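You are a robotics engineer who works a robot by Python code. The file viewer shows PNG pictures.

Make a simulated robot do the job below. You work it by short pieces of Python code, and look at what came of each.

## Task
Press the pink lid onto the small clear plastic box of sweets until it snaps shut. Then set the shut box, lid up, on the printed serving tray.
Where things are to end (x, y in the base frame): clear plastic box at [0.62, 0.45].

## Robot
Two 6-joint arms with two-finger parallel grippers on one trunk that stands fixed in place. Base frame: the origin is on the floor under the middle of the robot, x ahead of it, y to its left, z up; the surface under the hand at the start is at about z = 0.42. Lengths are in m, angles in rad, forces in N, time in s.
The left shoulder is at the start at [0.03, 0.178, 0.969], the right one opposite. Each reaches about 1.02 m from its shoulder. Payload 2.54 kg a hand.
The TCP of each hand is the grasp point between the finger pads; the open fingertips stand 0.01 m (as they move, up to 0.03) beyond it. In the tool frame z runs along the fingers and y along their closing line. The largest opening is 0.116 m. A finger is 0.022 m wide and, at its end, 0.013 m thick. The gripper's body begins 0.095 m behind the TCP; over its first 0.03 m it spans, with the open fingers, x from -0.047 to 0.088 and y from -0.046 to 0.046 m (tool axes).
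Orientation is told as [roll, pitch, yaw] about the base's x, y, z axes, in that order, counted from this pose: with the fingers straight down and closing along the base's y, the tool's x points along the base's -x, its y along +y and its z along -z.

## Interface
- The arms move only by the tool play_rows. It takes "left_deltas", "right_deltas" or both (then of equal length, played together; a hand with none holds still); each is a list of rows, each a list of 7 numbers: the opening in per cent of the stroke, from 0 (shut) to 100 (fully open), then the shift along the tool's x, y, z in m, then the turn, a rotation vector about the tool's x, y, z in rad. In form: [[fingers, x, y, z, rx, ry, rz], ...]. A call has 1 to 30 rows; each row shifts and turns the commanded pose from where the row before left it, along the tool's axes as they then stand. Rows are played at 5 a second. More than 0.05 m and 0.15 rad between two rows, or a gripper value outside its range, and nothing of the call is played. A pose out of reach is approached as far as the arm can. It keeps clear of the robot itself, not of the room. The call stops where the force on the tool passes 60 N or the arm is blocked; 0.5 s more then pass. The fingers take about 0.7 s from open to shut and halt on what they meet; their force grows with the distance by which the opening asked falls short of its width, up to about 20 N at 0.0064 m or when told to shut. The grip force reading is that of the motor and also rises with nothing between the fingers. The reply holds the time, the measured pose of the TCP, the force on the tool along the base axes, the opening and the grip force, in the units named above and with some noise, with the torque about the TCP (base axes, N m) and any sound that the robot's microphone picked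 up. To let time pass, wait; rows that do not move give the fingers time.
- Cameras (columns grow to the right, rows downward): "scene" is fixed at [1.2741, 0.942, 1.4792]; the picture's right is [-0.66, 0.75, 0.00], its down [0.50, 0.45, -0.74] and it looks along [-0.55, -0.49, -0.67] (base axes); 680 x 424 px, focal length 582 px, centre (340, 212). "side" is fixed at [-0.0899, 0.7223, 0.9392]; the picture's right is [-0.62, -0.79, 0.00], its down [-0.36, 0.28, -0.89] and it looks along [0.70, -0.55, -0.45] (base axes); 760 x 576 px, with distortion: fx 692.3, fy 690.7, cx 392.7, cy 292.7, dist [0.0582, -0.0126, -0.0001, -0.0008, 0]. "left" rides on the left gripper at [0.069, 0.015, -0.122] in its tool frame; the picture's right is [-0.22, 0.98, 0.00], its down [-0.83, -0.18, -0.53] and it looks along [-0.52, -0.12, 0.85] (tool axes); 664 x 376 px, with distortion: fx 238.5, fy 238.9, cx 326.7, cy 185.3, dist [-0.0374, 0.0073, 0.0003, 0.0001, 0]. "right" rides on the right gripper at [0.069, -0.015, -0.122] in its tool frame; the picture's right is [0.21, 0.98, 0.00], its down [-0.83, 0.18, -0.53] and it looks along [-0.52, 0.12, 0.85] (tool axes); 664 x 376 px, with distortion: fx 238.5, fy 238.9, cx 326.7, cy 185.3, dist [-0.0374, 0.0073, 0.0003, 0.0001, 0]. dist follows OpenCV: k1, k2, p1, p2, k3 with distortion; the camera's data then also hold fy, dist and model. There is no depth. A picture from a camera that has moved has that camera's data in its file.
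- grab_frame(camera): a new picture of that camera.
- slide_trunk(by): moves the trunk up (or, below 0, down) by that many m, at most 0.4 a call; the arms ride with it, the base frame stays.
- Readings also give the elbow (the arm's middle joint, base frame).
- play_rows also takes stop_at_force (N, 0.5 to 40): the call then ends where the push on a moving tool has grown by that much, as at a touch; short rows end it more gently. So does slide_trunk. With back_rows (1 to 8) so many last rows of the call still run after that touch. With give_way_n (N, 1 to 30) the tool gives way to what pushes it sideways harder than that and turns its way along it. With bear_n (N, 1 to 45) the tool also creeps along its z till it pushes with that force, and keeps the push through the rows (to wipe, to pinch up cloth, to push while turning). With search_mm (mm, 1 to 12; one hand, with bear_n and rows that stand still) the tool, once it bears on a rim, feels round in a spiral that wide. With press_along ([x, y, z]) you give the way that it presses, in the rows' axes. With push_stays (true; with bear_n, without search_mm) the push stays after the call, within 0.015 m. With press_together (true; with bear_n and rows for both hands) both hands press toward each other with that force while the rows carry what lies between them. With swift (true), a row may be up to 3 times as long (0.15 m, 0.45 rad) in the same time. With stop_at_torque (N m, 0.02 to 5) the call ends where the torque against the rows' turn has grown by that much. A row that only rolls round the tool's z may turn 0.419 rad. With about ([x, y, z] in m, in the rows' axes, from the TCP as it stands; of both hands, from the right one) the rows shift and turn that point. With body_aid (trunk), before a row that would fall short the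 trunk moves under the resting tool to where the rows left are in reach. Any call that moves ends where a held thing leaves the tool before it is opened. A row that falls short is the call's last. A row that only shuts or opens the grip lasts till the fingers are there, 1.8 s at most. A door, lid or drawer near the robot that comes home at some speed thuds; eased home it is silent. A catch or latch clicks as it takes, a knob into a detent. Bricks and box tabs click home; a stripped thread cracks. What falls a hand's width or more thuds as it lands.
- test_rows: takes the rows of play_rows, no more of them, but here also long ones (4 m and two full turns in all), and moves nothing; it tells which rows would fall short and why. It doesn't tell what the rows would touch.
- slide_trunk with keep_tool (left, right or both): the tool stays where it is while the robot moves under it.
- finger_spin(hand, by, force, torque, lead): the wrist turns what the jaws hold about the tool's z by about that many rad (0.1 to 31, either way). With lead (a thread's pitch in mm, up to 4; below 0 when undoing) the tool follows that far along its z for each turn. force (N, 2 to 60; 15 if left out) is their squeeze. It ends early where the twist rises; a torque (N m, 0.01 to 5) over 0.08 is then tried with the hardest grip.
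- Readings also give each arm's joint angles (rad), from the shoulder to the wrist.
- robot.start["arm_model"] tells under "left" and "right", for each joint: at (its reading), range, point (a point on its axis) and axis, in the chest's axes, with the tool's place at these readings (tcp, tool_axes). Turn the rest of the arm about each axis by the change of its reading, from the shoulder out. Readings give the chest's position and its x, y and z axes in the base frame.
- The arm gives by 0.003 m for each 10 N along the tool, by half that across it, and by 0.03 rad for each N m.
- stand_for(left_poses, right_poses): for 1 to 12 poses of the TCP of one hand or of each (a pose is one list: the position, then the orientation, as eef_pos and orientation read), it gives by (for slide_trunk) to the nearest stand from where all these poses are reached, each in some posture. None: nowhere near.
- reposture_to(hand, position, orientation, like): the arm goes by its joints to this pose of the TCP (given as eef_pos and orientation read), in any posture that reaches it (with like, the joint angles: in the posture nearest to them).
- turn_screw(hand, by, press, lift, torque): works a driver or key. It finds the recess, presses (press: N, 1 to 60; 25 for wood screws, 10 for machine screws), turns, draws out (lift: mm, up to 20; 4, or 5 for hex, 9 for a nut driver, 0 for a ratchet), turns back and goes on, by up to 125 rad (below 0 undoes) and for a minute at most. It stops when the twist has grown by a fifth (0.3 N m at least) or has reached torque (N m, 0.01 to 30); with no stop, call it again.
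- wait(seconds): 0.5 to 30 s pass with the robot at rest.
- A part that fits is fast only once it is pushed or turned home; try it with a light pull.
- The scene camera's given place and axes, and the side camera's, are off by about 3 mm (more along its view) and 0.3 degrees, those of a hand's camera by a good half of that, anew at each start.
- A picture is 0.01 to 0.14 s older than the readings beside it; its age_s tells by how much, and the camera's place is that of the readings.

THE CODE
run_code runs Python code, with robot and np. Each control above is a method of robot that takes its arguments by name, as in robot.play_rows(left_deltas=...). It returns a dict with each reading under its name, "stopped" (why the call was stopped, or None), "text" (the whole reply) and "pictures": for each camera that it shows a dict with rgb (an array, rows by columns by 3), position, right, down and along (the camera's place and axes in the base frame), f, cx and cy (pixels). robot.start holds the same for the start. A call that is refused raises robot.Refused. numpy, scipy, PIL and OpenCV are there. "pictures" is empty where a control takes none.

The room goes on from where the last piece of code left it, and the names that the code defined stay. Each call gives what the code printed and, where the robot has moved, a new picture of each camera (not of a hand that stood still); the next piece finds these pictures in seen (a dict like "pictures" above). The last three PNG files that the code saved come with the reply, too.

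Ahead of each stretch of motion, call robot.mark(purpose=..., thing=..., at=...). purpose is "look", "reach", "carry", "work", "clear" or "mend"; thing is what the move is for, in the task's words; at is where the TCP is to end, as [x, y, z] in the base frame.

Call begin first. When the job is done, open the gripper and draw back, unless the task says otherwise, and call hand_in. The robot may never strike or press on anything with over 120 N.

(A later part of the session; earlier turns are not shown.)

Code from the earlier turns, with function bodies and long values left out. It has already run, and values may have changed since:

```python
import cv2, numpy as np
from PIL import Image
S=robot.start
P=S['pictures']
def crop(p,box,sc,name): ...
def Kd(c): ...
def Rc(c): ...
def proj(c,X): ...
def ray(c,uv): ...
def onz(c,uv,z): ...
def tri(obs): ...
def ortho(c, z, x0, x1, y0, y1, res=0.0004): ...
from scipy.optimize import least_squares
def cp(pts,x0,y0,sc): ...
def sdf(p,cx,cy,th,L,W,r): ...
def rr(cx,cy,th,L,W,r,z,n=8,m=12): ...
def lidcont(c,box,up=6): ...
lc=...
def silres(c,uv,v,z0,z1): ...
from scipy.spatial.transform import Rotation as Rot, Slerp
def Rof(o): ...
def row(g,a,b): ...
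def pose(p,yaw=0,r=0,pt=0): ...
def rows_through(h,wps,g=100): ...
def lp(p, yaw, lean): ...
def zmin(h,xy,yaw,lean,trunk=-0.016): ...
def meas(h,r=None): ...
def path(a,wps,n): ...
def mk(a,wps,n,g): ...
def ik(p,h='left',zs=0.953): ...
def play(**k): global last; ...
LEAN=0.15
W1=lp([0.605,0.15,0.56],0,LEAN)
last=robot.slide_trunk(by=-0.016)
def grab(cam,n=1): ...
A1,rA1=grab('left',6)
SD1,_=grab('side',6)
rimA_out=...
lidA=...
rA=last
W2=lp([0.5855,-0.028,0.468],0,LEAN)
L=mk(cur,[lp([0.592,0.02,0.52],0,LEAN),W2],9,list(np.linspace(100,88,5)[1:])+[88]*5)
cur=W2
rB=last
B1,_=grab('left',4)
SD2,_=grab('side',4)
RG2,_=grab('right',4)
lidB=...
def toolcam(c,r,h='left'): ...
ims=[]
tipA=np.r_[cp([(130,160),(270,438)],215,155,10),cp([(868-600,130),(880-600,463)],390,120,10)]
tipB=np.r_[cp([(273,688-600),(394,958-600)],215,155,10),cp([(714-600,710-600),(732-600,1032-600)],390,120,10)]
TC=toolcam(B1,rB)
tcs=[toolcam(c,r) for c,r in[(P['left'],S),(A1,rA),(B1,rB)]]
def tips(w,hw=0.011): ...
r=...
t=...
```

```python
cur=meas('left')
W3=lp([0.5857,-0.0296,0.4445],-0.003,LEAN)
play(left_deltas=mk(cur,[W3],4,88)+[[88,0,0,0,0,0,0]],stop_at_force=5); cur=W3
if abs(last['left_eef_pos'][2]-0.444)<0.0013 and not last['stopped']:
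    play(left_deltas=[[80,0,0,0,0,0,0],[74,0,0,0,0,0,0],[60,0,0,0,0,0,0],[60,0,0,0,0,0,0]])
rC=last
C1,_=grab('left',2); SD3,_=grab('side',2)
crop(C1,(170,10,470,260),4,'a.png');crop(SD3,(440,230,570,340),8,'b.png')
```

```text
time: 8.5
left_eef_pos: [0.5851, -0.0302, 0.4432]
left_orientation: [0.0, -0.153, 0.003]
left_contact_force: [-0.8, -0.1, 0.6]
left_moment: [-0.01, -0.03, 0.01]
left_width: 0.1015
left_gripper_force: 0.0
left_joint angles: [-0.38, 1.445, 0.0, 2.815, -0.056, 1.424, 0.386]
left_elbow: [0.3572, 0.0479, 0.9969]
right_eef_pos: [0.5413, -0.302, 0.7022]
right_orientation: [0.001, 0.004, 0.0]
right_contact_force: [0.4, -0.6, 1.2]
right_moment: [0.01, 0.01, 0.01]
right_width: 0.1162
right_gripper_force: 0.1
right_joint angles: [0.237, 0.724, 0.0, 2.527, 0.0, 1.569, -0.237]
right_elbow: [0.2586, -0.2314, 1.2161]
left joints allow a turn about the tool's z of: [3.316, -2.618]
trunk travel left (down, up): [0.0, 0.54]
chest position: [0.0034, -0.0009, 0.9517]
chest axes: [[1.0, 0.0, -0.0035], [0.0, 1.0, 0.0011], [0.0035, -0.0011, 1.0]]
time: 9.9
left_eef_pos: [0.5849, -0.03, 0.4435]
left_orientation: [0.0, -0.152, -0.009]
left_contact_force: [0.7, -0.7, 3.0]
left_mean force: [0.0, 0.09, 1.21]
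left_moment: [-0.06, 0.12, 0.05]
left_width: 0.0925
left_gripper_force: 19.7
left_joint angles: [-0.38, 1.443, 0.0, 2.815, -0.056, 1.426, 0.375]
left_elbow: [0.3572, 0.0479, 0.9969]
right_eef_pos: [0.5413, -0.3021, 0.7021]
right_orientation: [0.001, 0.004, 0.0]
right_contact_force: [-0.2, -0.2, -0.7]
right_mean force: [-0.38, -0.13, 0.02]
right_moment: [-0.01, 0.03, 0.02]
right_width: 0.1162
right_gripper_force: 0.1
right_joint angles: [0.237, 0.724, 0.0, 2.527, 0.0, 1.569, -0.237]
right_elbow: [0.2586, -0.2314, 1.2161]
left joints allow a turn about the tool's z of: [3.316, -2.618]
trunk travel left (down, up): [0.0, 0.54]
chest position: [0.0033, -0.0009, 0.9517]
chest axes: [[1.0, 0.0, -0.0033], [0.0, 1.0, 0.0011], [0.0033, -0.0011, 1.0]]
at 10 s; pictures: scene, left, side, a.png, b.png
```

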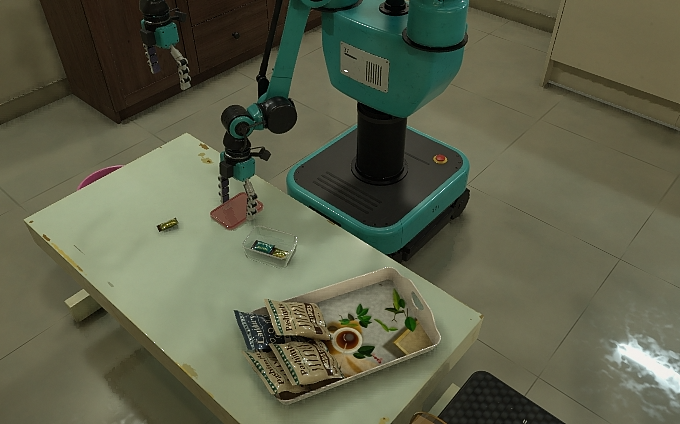

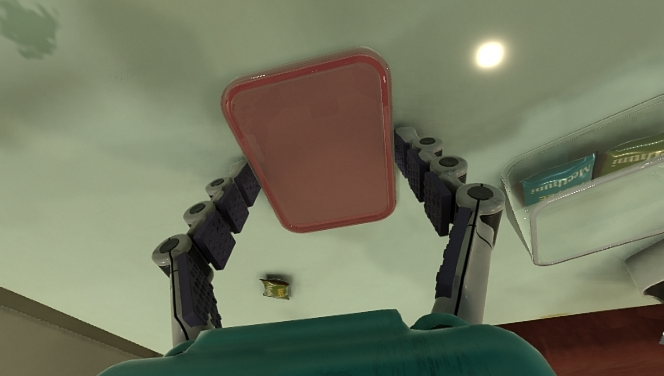

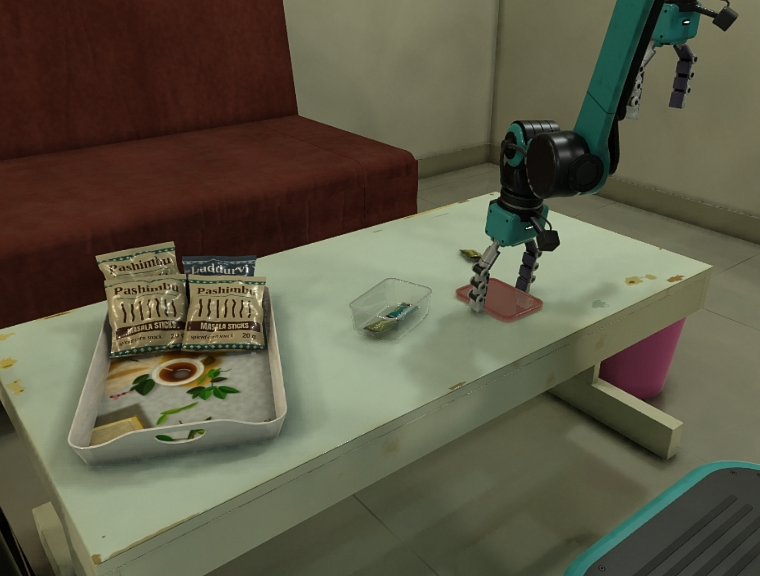

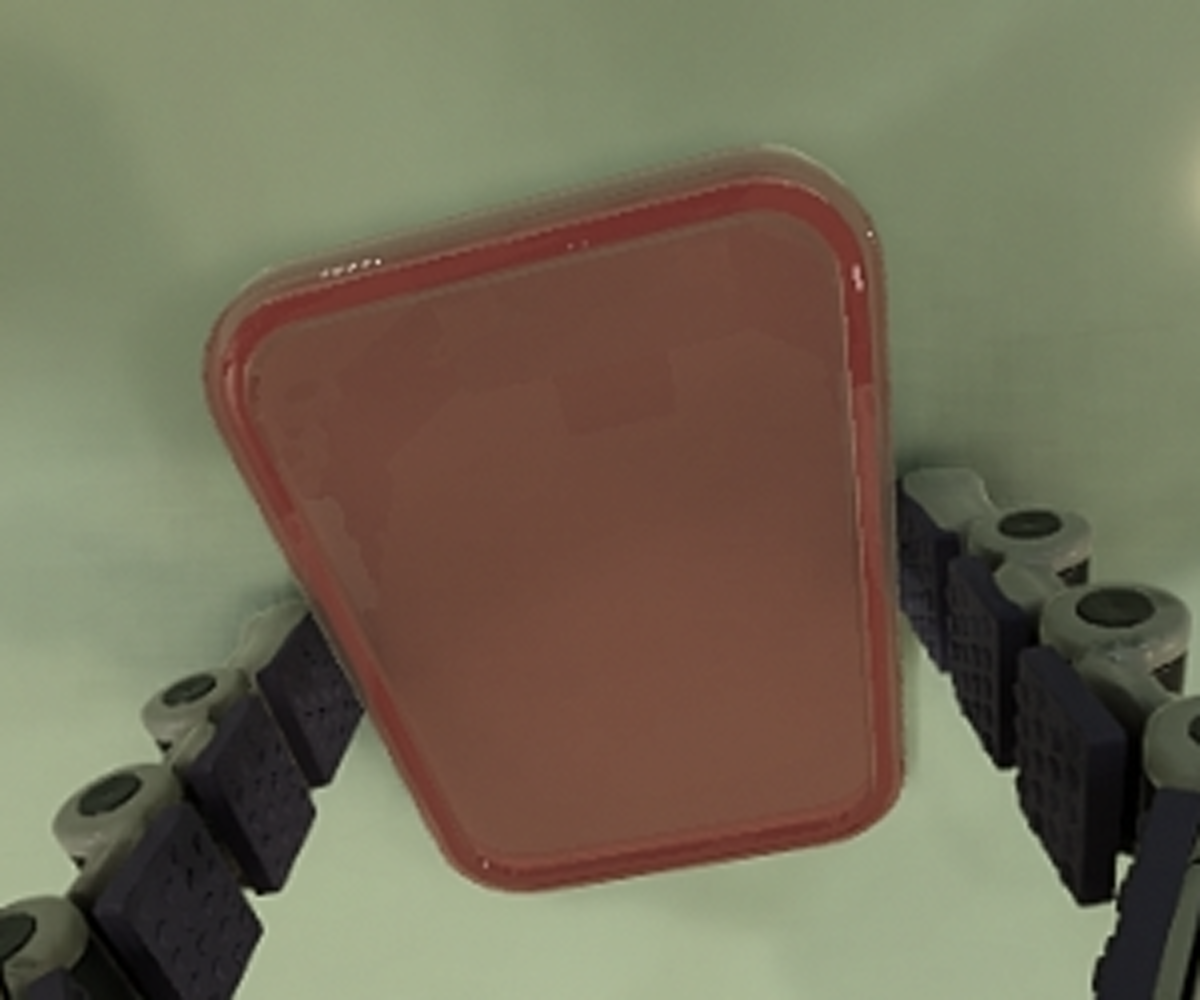

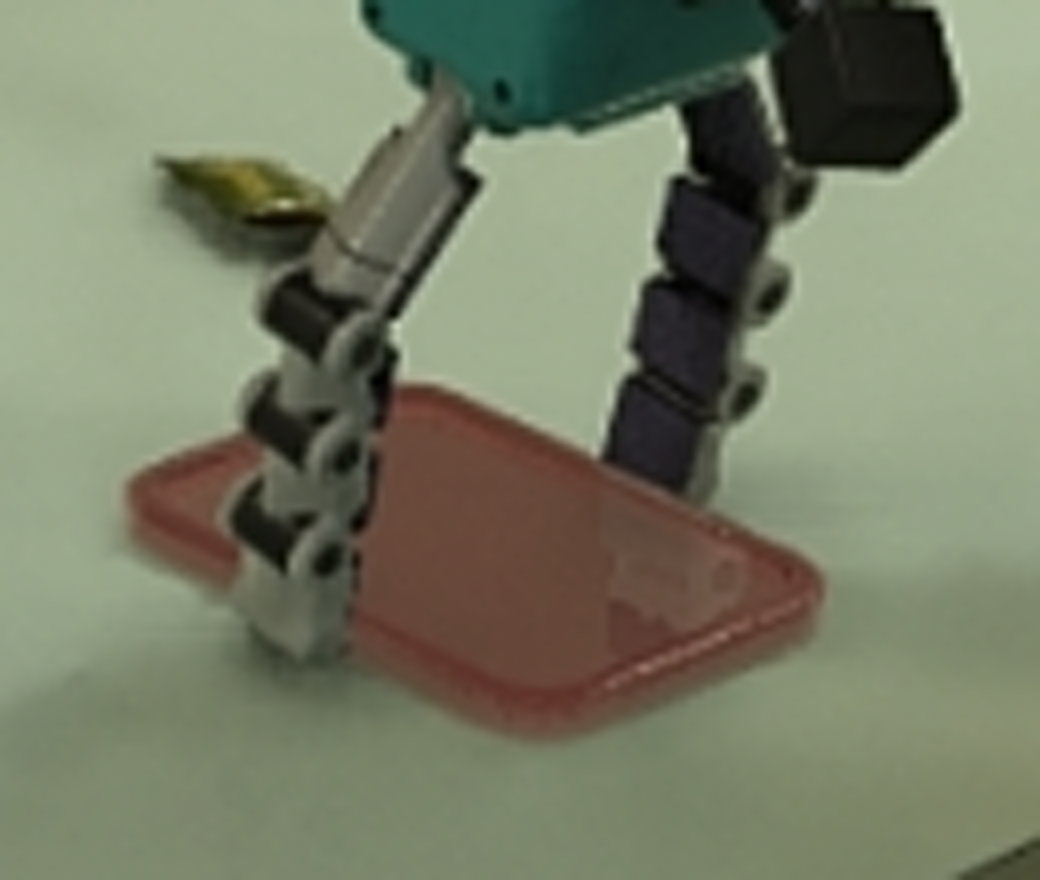

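```python
lidC=cp([(203,375),(211,328),(240,287),(285,263),(450,220),(620,177),(760,144),(815,157),(860,195),(884,260),(891,400),(902,680),(904,785),(888,822),(850,845),(750,862),(650,878),(535,893),(485,886),(450,863),(400,775),(270,535),(213,425)],170,10,4)
for z in [0.418,0.42,0.422]:
    r=least_squares(lambda v:silres(C1,lidC,v,z,z+0.009),[0.588,-0.03,0,0.122,0.087,0.014]);print(z,r.x,r.fun.std().round(5))
print(toolcam(C1,rC)['position'])
crop(C1,(490,85,664,280),6,'a.png');crop(RG2,(495,160,600,235),10,'b.png')
```

```text
0.418 [ 0.5909 -0.0307 -0.006   0.1273  0.0922  0.0159] 0.00043
0.42 [ 0.5894 -0.0304 -0.0061  0.1253  0.0908  0.0156] 0.00043
0.422 [ 0.588  -0.0301 -0.0061  0.1232  0.0893  0.0153] 0.00042
[ 0.0681  0.017  -0.1214]
at 10 s; pictures: a.png, b.png
```

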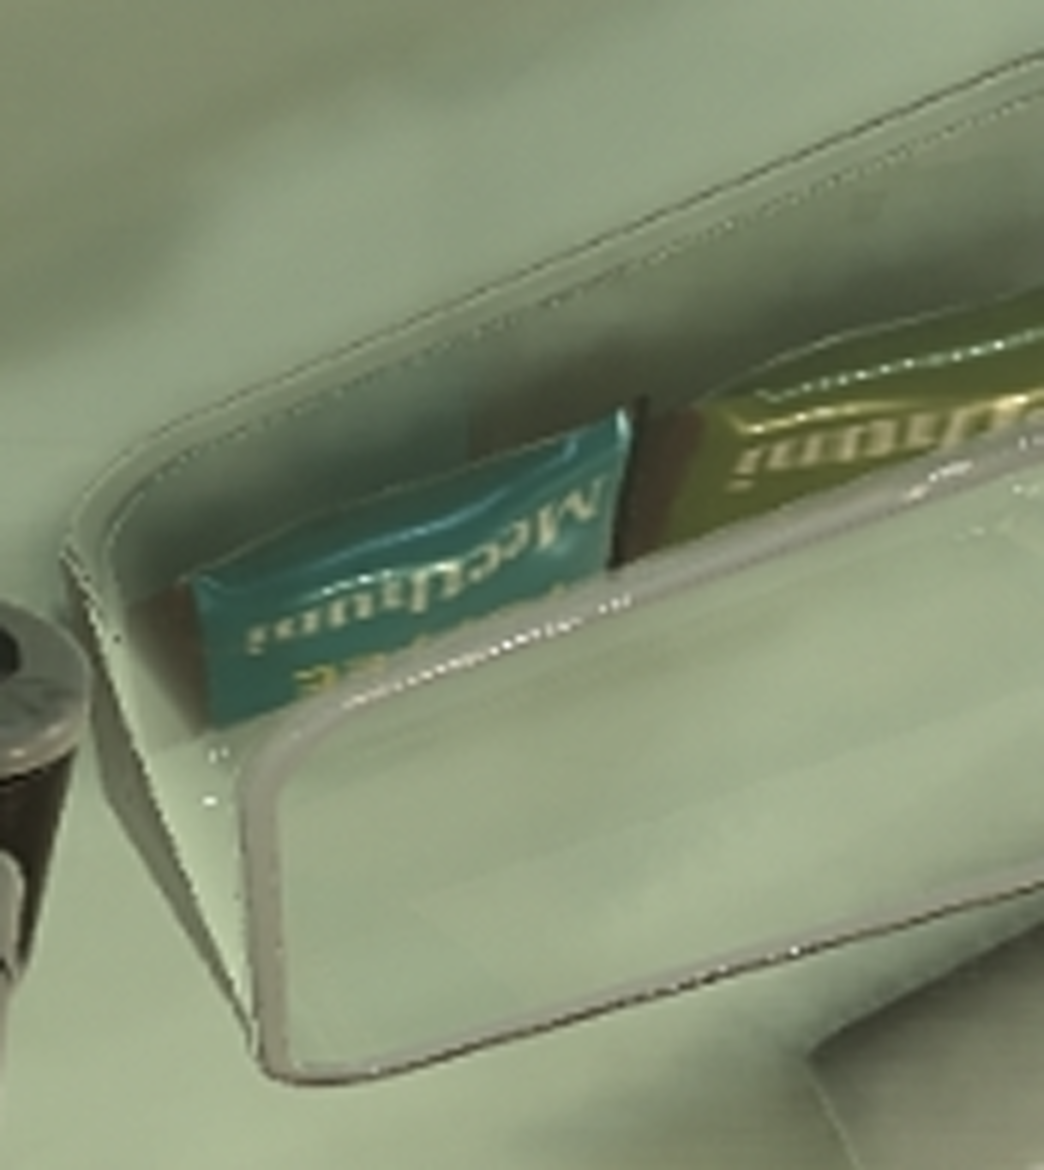

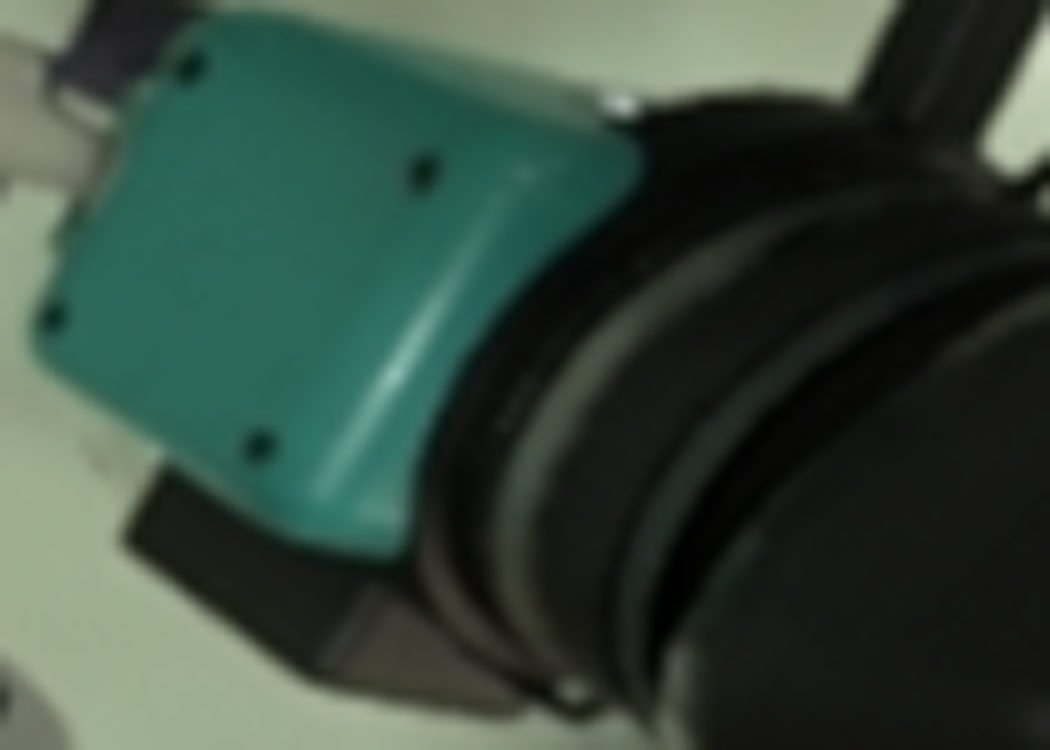

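```python
rimC_out=cp([(1030,408),(850,472),(650,553),(450,632),(300,698),(255,735),(238,790),(245,900),(257,1040),(275,1078),(330,1087),(400,1076),(600,1016),(800,958),(1030,891)],490,85,6)
def f(v): return np.r_[silres(A1,rimA_out,v[:6],v[6]-0.002,v[6]),silres(C1,rimC_out,v[:6],v[6]-0.002,v[6])]
r=least_squares(f,[0.637,0.153,1.93,0.118,0.083,0.014,0.466]);print(r.x,r.fun.std());BX=r.x
assert abs(BX[6]-0.466)<0.004
LID=np.array([0.5887,-0.0302,0.421]);LY=-0.006
tC,RC=meas('left',rC)
def lidpose(c,yaw):
    Rz=Rot.from_euler('z',yaw-LY).as_matrix()
    return (np.array(c)+Rz@(tC-LID),Rz@RC)
byaw=BX[2]-np.pi
H=lidpose([BX[0],BX[1],BX[6]+0.015],byaw)
cur=meas('left')
L=mk(cur,[lidpose([0.591,-0.028,0.46],-0.05),lidpose([0.612,0.045,0.503],-0.55),lidpose([BX[0]-0.002,BX[1]-0.006,0.502],byaw+0.02),H],17,60)
t=robot.test_rows(left_deltas=L);print(t['text'],H[0])
robot.mark(purpose='carry',thing='pink lid',at=list(H[0]))
play(left_deltas=L+[[60,0,0,0,0,0,0]]*2);rD=last;cur=H
D1,_=grab('left',4); SD4,_=grab('side',4); RG4,_=grab('right',4);SC4,_=grab('scene',4)
crop(D1,(170,10,470,260),4,'a.png');crop(SD4,(330,230,460,350),8,'b.png')
```

```text
[0.6376 0.1521 1.928  0.119  0.087  0.0158 0.465 ] 0.0004123021806050287
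every row is in reach [0.6364 0.1558 0.5025]
time: 13.8
left_eef_pos: [0.6366, 0.1573, 0.5038]
left_orientation: [-0.001, -0.152, -1.207]
left_contact_force: [0.2, -0.4, -0.5]
left_mean force: [0.25, -0.17, -0.43]
left_moment: [0.0, 0.0, 0.04]
left_width: 0.0925
left_gripper_force: 18.5
left_joint angles: [0.026, 1.321, 0.0, 2.672, 0.145, 1.517, -1.236]
left_elbow: [0.3723, 0.1881, 1.0412]
right_eef_pos: [0.5413, -0.3016, 0.7024]
right_orientation: [0.001, 0.004, 0.0]
right_contact_force: [0.1, -0.7, 0.0]
right_mean force: [0.41, -0.2, 0.06]
right_moment: [0.0, 0.02, 0.0]
right_width: 0.1162
right_gripper_force: 0.0
right_joint angles: [0.239, 0.724, 0.0, 2.527, 0.0, 1.569, -0.237]
right_elbow: [0.2586, -0.2314, 1.2161]
left joints allow a turn about the tool's z of: [1.745, -4.189]
trunk travel left (down, up): [0.0, 0.54]
chest position: [0.0038, -0.0006, 0.9523]
chest axes: [[1.0, 0.0, -0.0036], [0.0, 1.0, 0.0004], [0.0036, -0.0004, 1.0]]
at 14 s; pictures: scene, left, side, a.png, b.png
```

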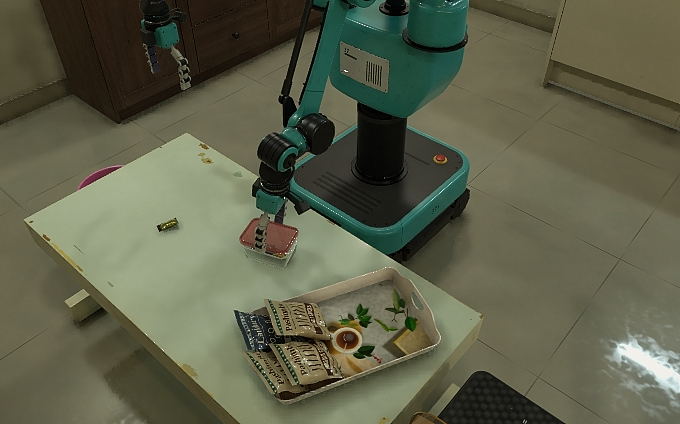

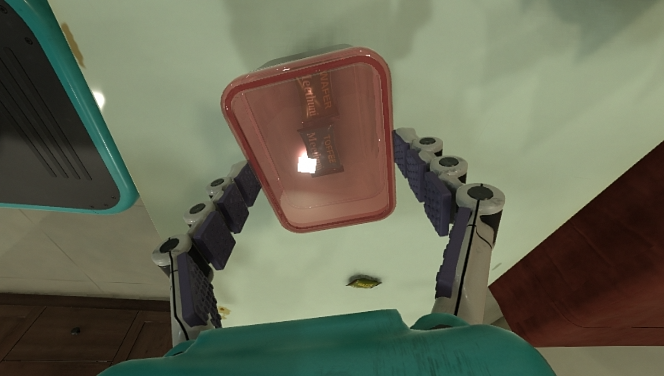

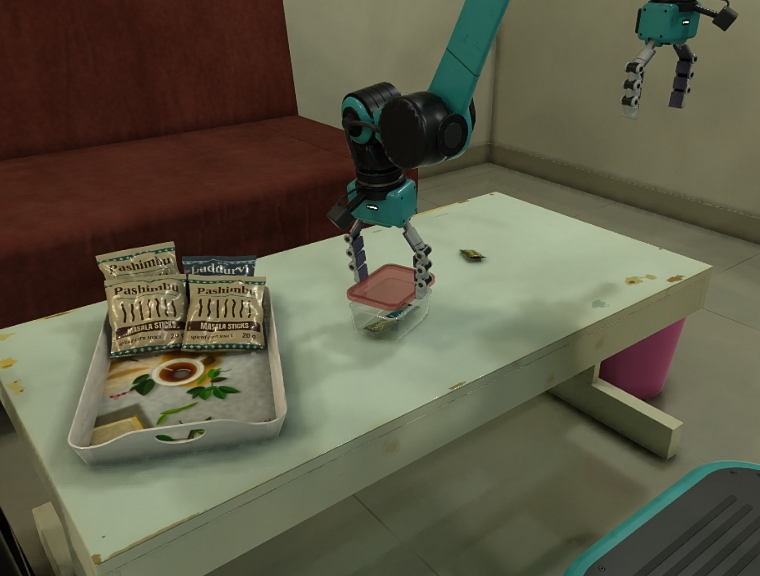

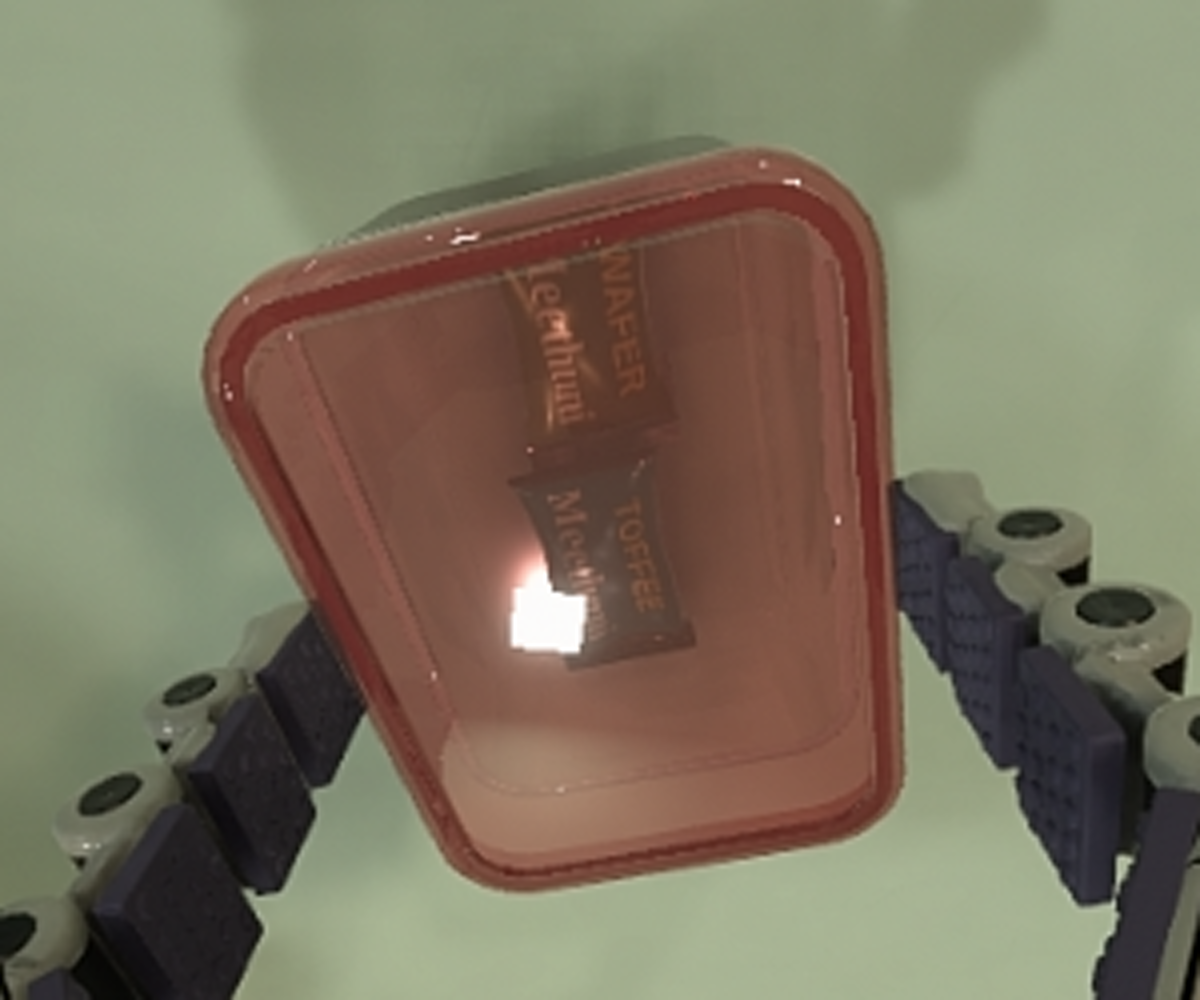

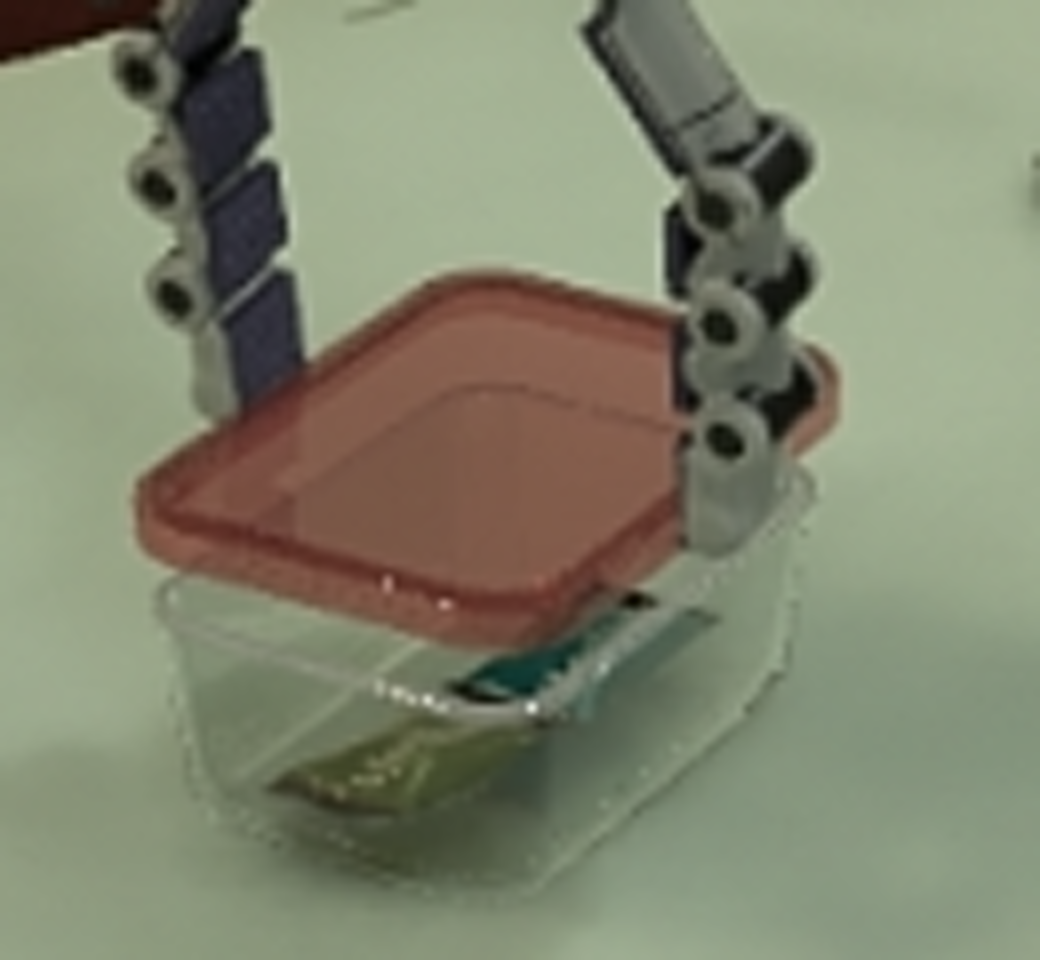

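```python
def overlay(c,box,sc,curves,name,enh=False):
    x0,y0,x1,y1=box
    im=np.ascontiguousarray(c['rgb'][y0:y1,x0:x1])
    if enh:
        g=im.astype(np.float32).mean(2); g=np.clip(128+7*(g-cv2.GaussianBlur(g,(0,0),4)),0,255).astype(np.uint8); im=np.dstack([g]*3)
    im=cv2.resize(im,None,fx=sc,fy=sc,interpolation=cv2.INTER_CUBIC)
    for X,col in curves:
        for u in (proj(c,X)-[x0,y0]+0.5)*sc-0.5: cv2.circle(im,(int(round(u[0])),int(round(u[1]))),2,col,-1)
    Image.fromarray(im).save(name)
def carry(X,c0,c1): return (np.atleast_2d(X)-c0['position'])@Rc(c0).T@Rc(c1)+c1['position']
lidb=rr(*LID[:2],LY,0.1242,0.090,0.0155,0.421);lidt=lidb+[0,0,0.009]
print('lid centre now',carry(LID,C1,D1),'box',BX[:2]); e=carry([LID,LID+[np.cos(LY),np.sin(LY),0],LID+[0,0,1]],C1,D1);print(np.arctan2(*(e[1]-e[0])[1::-1]),byaw,e[2]-e[0])
cv=[(rr(*BX[:6],BX[6]),(0,255,0)),(carry(lidb,C1,D1),(0,0,255)),(carry(lidt,C1,D1),(0,255,255))]
overlay(D1,(210,35,410,245),6,cv[:1],'a.png',True)
overlay(SD4,(330,250,460,350),9,cv,'b.png')
overlay(RG4,(495,160,610,245),10,cv,'c.png')
```

```text
lid centre now [[0.6362 0.1558 0.4831]] box [0.6376 0.1521]
-1.2060218295289775 -1.2136303941013882 [-0.0001  0.0014  0.9999]
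at 14 s; pictures: a.png, b.png, c.png
```

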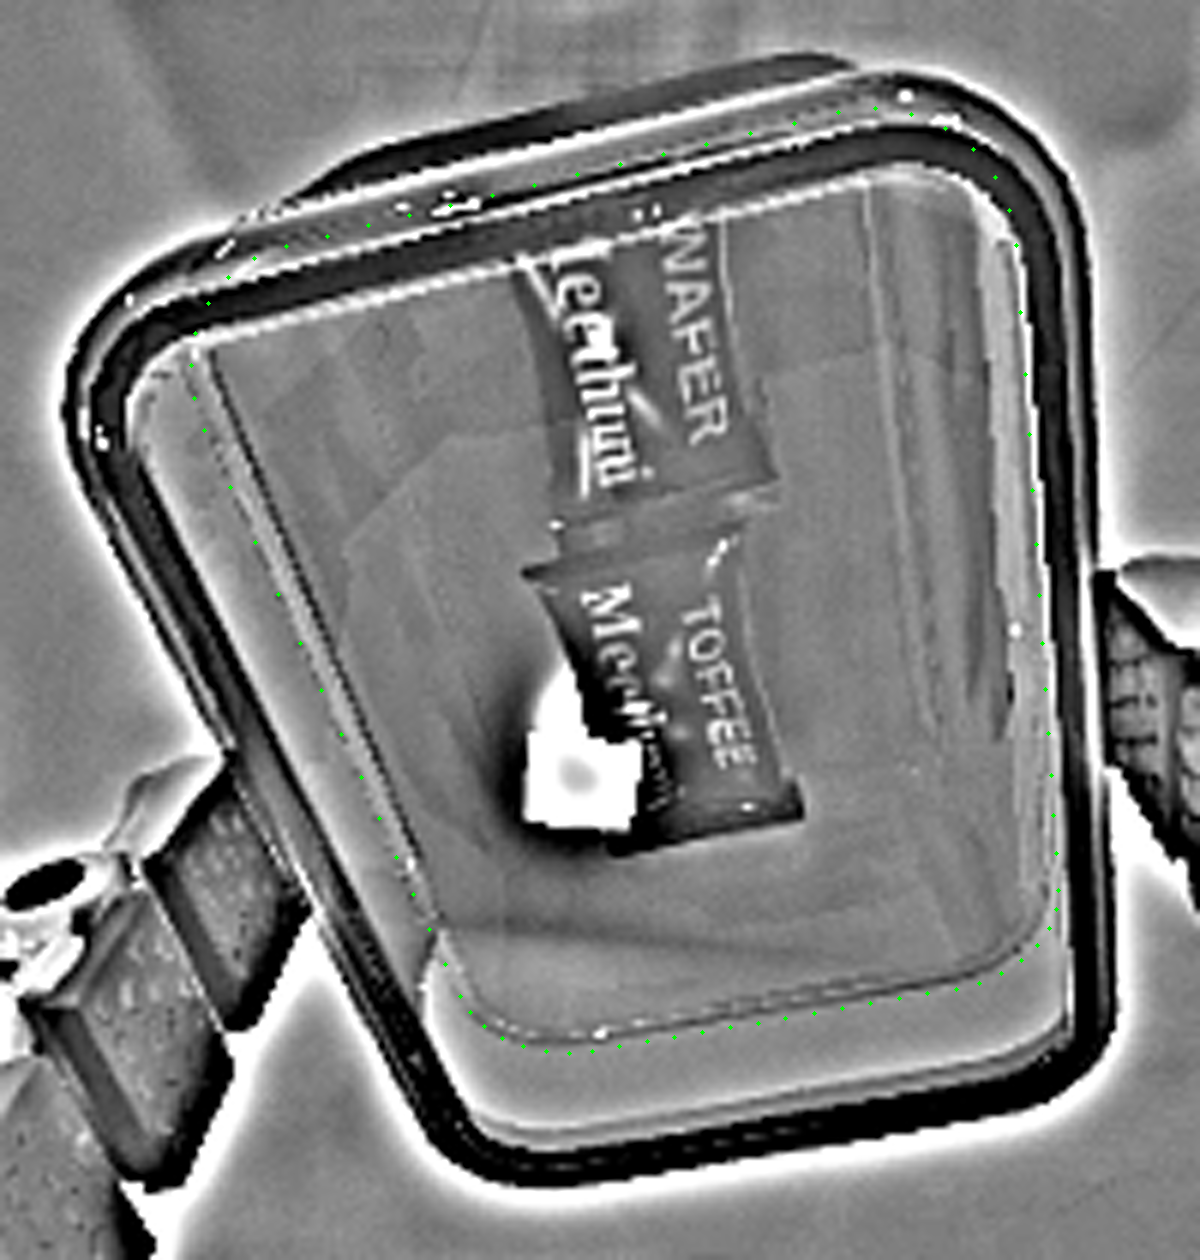

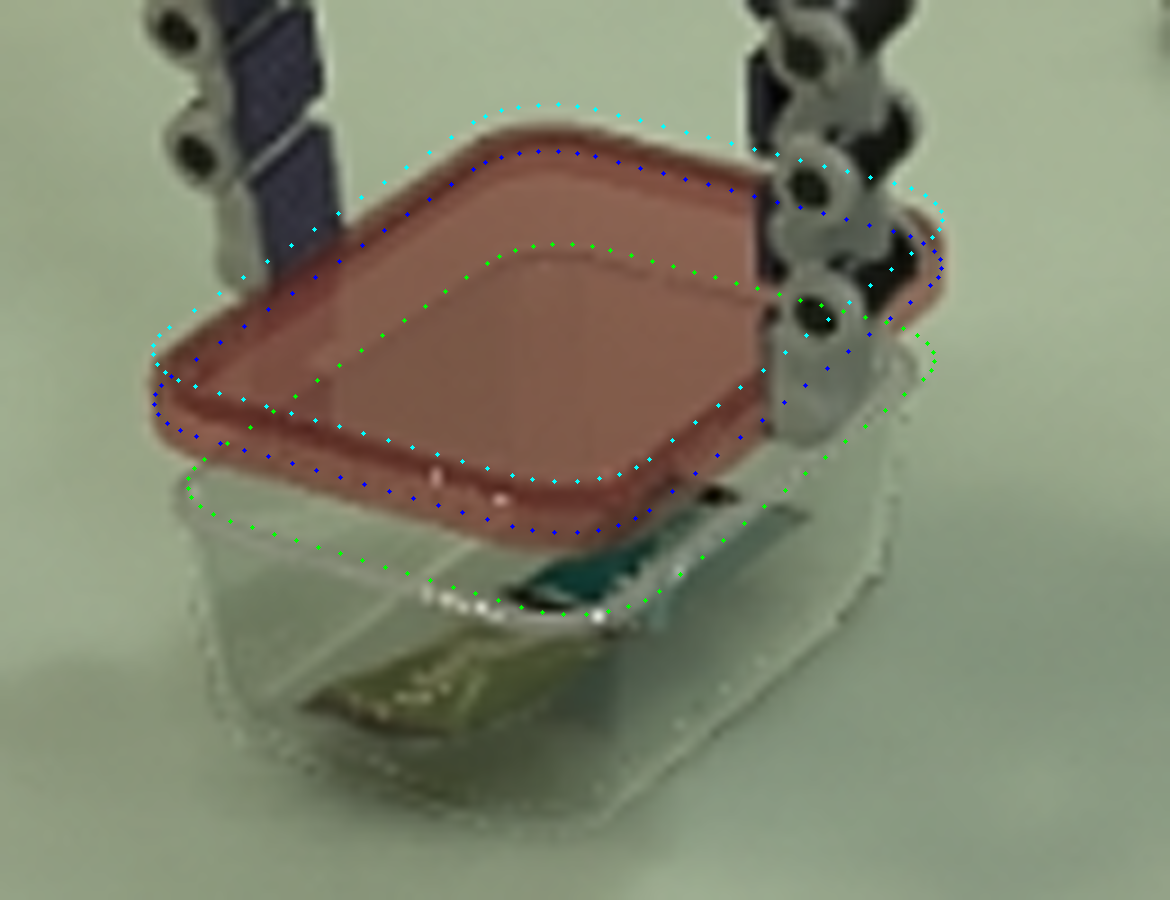

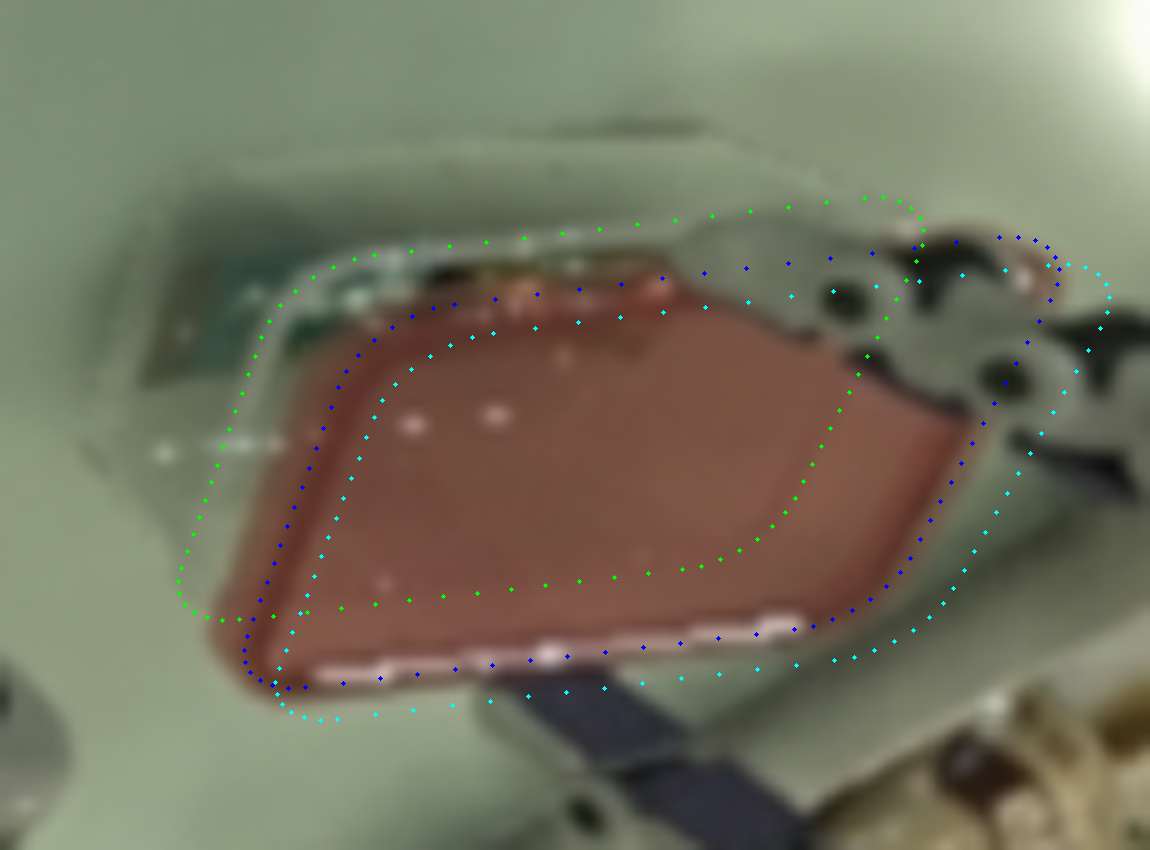

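```python
rimD=cp([(198,410),(243,508),(288,605),(335,705),(380,805),(500,1032),(560,1046),(650,1033),(750,1016),(850,998),(950,980),(1020,951),(1015,270),(1027,400),(1038,550),(1048,700),(1056,850)],210,35,6)
lidS=cp([(151,400),(160,362),(240,308),(380,210),(470,143),(510,126),(555,121),(620,134),(730,167),(930,218),(946,260),(938,300),(740,455),(640,527),(590,549),(540,551),(400,513),(250,470),(175,447)],330,250,9)
rimS=cp([(73,722),(85,700),(200,620),(300,555),(365,513),(410,503),(450,508),(570,539),(690,570),(725,585),(740,607),(728,635),(640,705),(560,765),(480,828),(410,846),(350,833),(200,787),(95,752)],340,215,8)
lidR=cp([(207,635),(232,560),(275,435),(305,370),(350,333),(230,680),(280,705),(400,697),(480,688),(700,665),(820,648),(880,615),(930,535),(975,455)],495,160,10)
rimR=cp([(290,290),(340,258),(450,240),(600,225),(250,380),(222,450)],495,160,10)
def sh(c,d): e=dict(c);e['position']=c['position']+d;return e
def f(v,useR=True):
    dx,dy,dz,dyaw,Ll,Wl,hl,Lb,Wb,by=v[:10]
    b=[BX[0],BX[1],by,Lb,Wb,0.0155];zb=BX[6]
    l=[BX[0]+dx,BX[1]+dy,by+dyaw,Ll,Wl,0.016];zl=zb+dz
    c1,c2,c3,c4,c5=sh(D1,v[10:13]),sh(SD4,v[13:16]),sh(RG4,v[16:19]),sh(A1,v[19:22]),sh(B1,v[22:25])
    res=[silres(c1,rimD,b,zb-0.002,zb)/0.0005,silres(c1,lidC,l,zl,zl+hl)/0.0005,
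         silres(c2,rimS,b,zb-0.002,zb)/0.0009,silres(c2,lidS,l,zl,zl+hl)/0.0009,
         silres(c4,rimA_out,b,zb-0.002,zb)/0.0005,silres(c5,lidB,[0.5876,-0.0307,-0.004,Ll,Wl,0.016],0.4205,0.4205+hl)/0.0005,
         v[10:13]/0.002,v[13:16]/0.004,v[16:19]/0.003,v[19:25]/0.0015]
    if useR: res+=[silres(c3,rimR,b,zb-0.002,zb)/0.002,silres(c3,lidR,l,zl,zl+hl)/0.0015]
    return np.concatenate(res)
for u in(False,True):
    r=least_squares(f,np.r_[0,0,0.016,0,0.124,0.09,0.009,0.119,0.087,1.928,np.zeros(15)],args=(u,),x_scale=0.001)
    print(r.x[:10],r.x[10:],r.fun.std()); print(np.sqrt(np.diag(np.linalg.inv(r.jac.T@r.jac)))[:4])
OFF=r.x[:4]
```

```text
[-0.0005 -0.0007  0.0156  0.0096  0.1268  0.0919  0.0075  0.1185  0.086
  1.9264] [ 0.0006 -0.0027 -0.0014 -0.0008 -0.0023  0.0013  0.     -0.     -0.
  0.0006 -0.0001 -0.0011 -0.0012  0.0003  0.0012] 0.7854842516812808
[0.0003 0.0004 0.0004 0.0048]
[-0.0005 -0.0008  0.0155  0.0094  0.1265  0.0917  0.0075  0.1184  0.0858
  1.926 ] [ 0.0007 -0.0029 -0.0018  0.0002 -0.0031  0.0007 -0.0011 -0.0019  0.0012
  0.0007 -0.0001 -0.0013 -0.001   0.0003  0.0009] 0.7743580503314248
[0.0002 0.0004 0.0004 0.0047]
at 14 s; pictures: none, as the robot has not moved
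```

```python
cur=meas('left')
Rn=Rot.from_euler('z',-0.008).as_matrix()@cur[1]
p1=(cur[0]+[0.0005,0.0003,-0.006],Rn)
L=[row(60,cur,p1)]
dn=Rn.T@np.array([0,0,-1.])
L+=[[60,*(dn*s),0,0,0] for s in [0.004,0.003]+[0.0015]*8]
robot.mark(purpose='work',thing='pink lid',at=list(cur[0]+[0.0005,0.0003,-0.023]))
play(left_deltas=L,stop_at_force=5);rE=last
E1,_=grab('left',2); SD5,_=grab('side',3)
crop(E1,(170,10,470,260),4,'a.png');crop(SD5,(330,250,460,350),9,'b.png')
```

```text
time: 15.7
left_eef_pos: [0.6374, 0.1584, 0.4895]
left_orientation: [0.0, -0.153, -1.214]
left_contact_force: [0.9, 0.6, -0.3]
left_moment: [0.04, -0.02, -0.01]
left_width: 0.0925
left_gripper_force: 18.8
left_joint angles: [0.024, 1.361, 0.0, 2.676, 0.145, 1.518, -1.244]
left_elbow: [0.3719, 0.1844, 1.0255]
right_eef_pos: [0.5414, -0.3016, 0.7023]
right_orientation: [0.001, 0.004, 0.0]
right_contact_force: [-0.2, -0.9, 0.0]
right_moment: [0.01, -0.05, 0.0]
right_width: 0.1162
right_gripper_force: 0.0
right_joint angles: [0.237, 0.724, 0.0, 2.527, 0.0, 1.569, -0.237]
right_elbow: [0.2586, -0.2314, 1.2161]
left joints allow a turn about the tool's z of: [1.745, -4.189]
trunk travel left (down, up): [-0.001, 0.539]
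chest position: [0.0038, -0.0006, 0.9522]
chest axes: [[1.0, 0.0, -0.0036], [0.0, 1.0, 0.0003], [0.0036, -0.0003, 1.0]]
stopped in row 7 (left hand): the force on the tool changed by as much as was asked; the commanded pose now lies on the row's line, as far along as the tool got
at 16 s; pictures: scene, left, side, a.png, b.png
```

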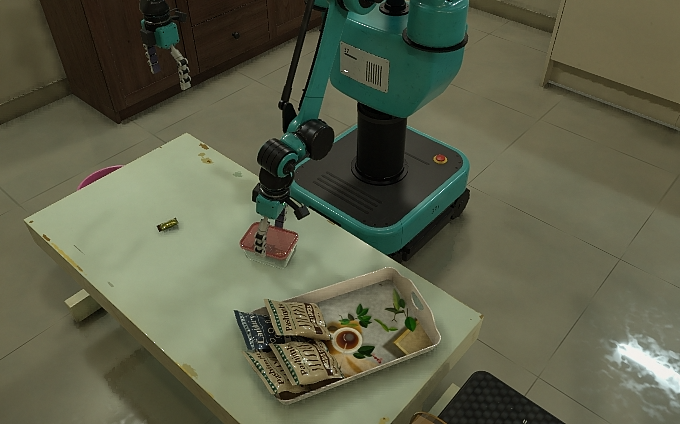

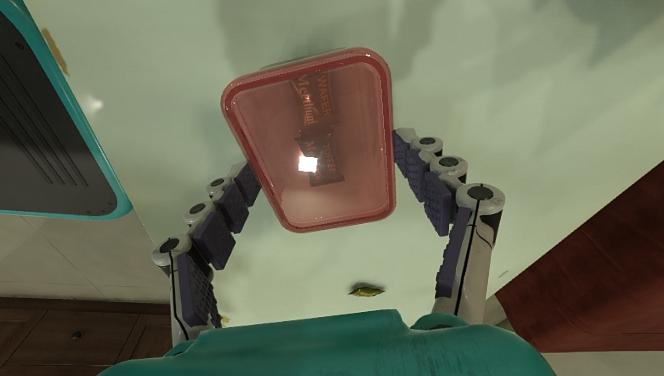

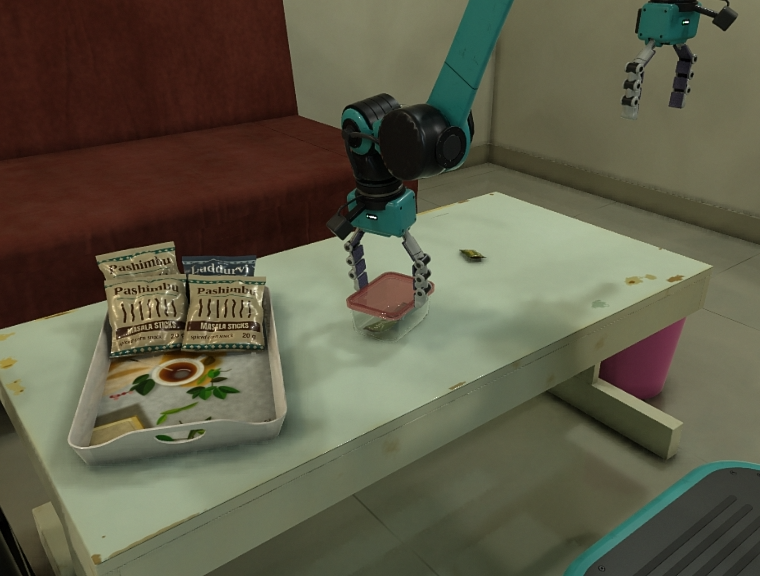

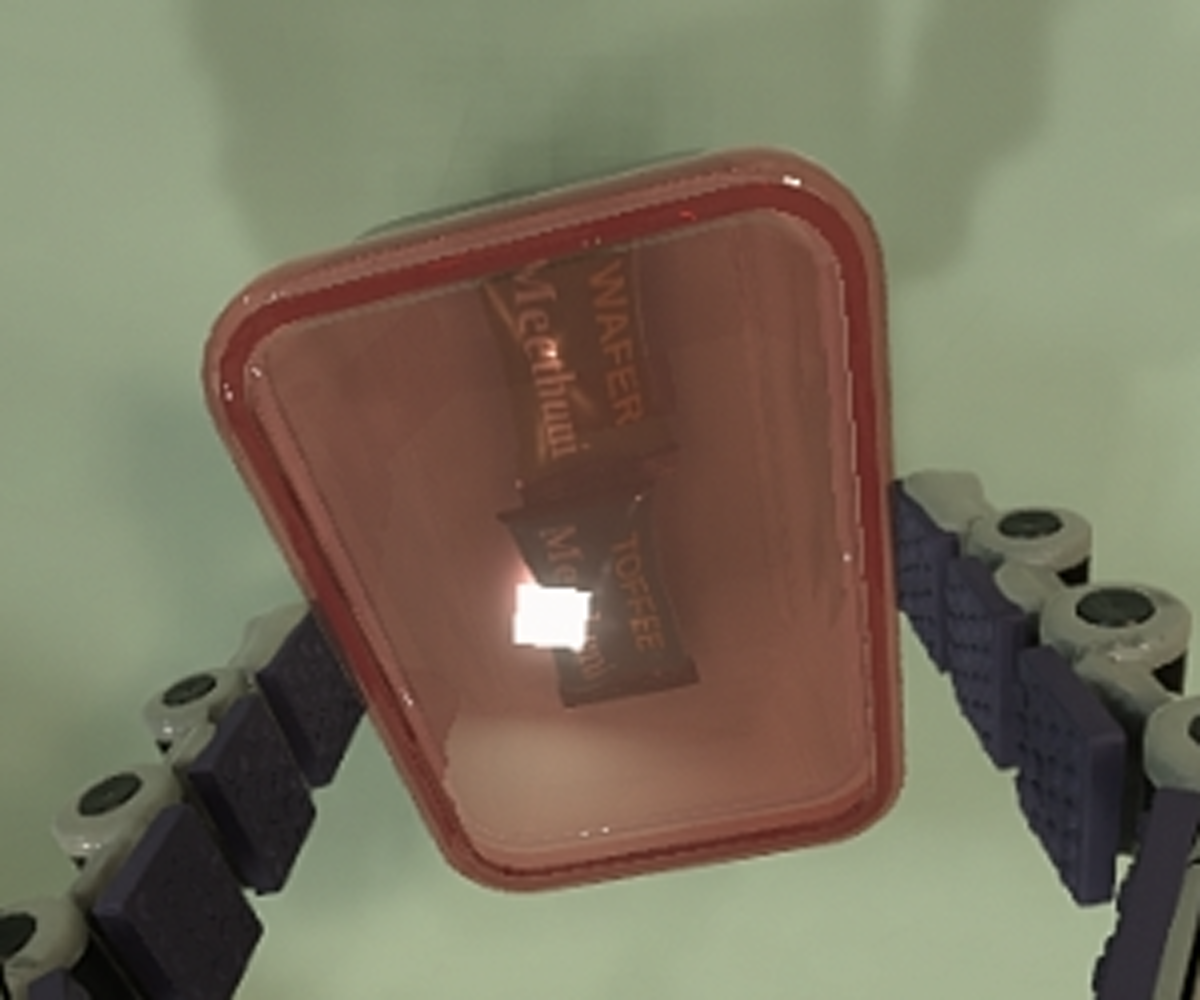

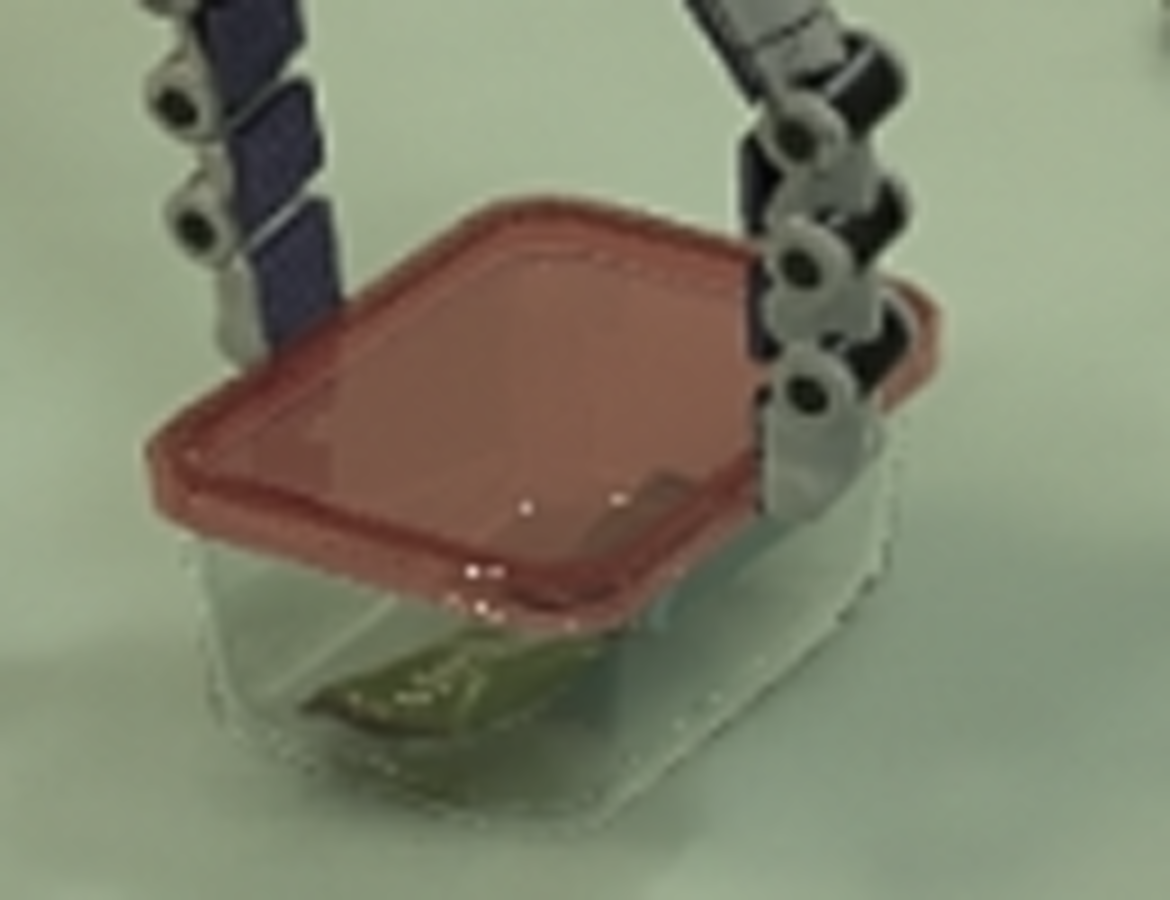

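```python
overlay(E1,(210,35,410,245),6,[],'a.png',True)
# rectified view in the lid's plane
def lidview(c,z,res=0.00015):
    cc=dict(C1);cc['rgb']=c['rgb']
    xs=np.arange(0.075,-0.075,-res);ys=np.arange(0.055,-0.055,-res)
    X,Y=np.meshgrid(xs,ys,indexing='ij');cs,sn=np.cos(LY),np.sin(LY)
    uv=proj(cc,np.c_[LID[0]+(cs*X-sn*Y).ravel(),LID[1]+(sn*X+cs*Y).ravel(),np.full(X.size,z)]).astype(np.float32)
    im=cv2.remap(np.ascontiguousarray(c['rgb']),uv[:,0].reshape(X.shape),uv[:,1].reshape(X.shape),cv2.INTER_CUBIC)
    return np.clip((im.astype(float)-35)*2.2,0,255).astype(np.uint8)
Image.fromarray(np.hstack([lidview(C1,0.42),lidview(E1,0.42)])).save('b.png')
```

```text
at 16 s; pictures: a.png, b.png
```

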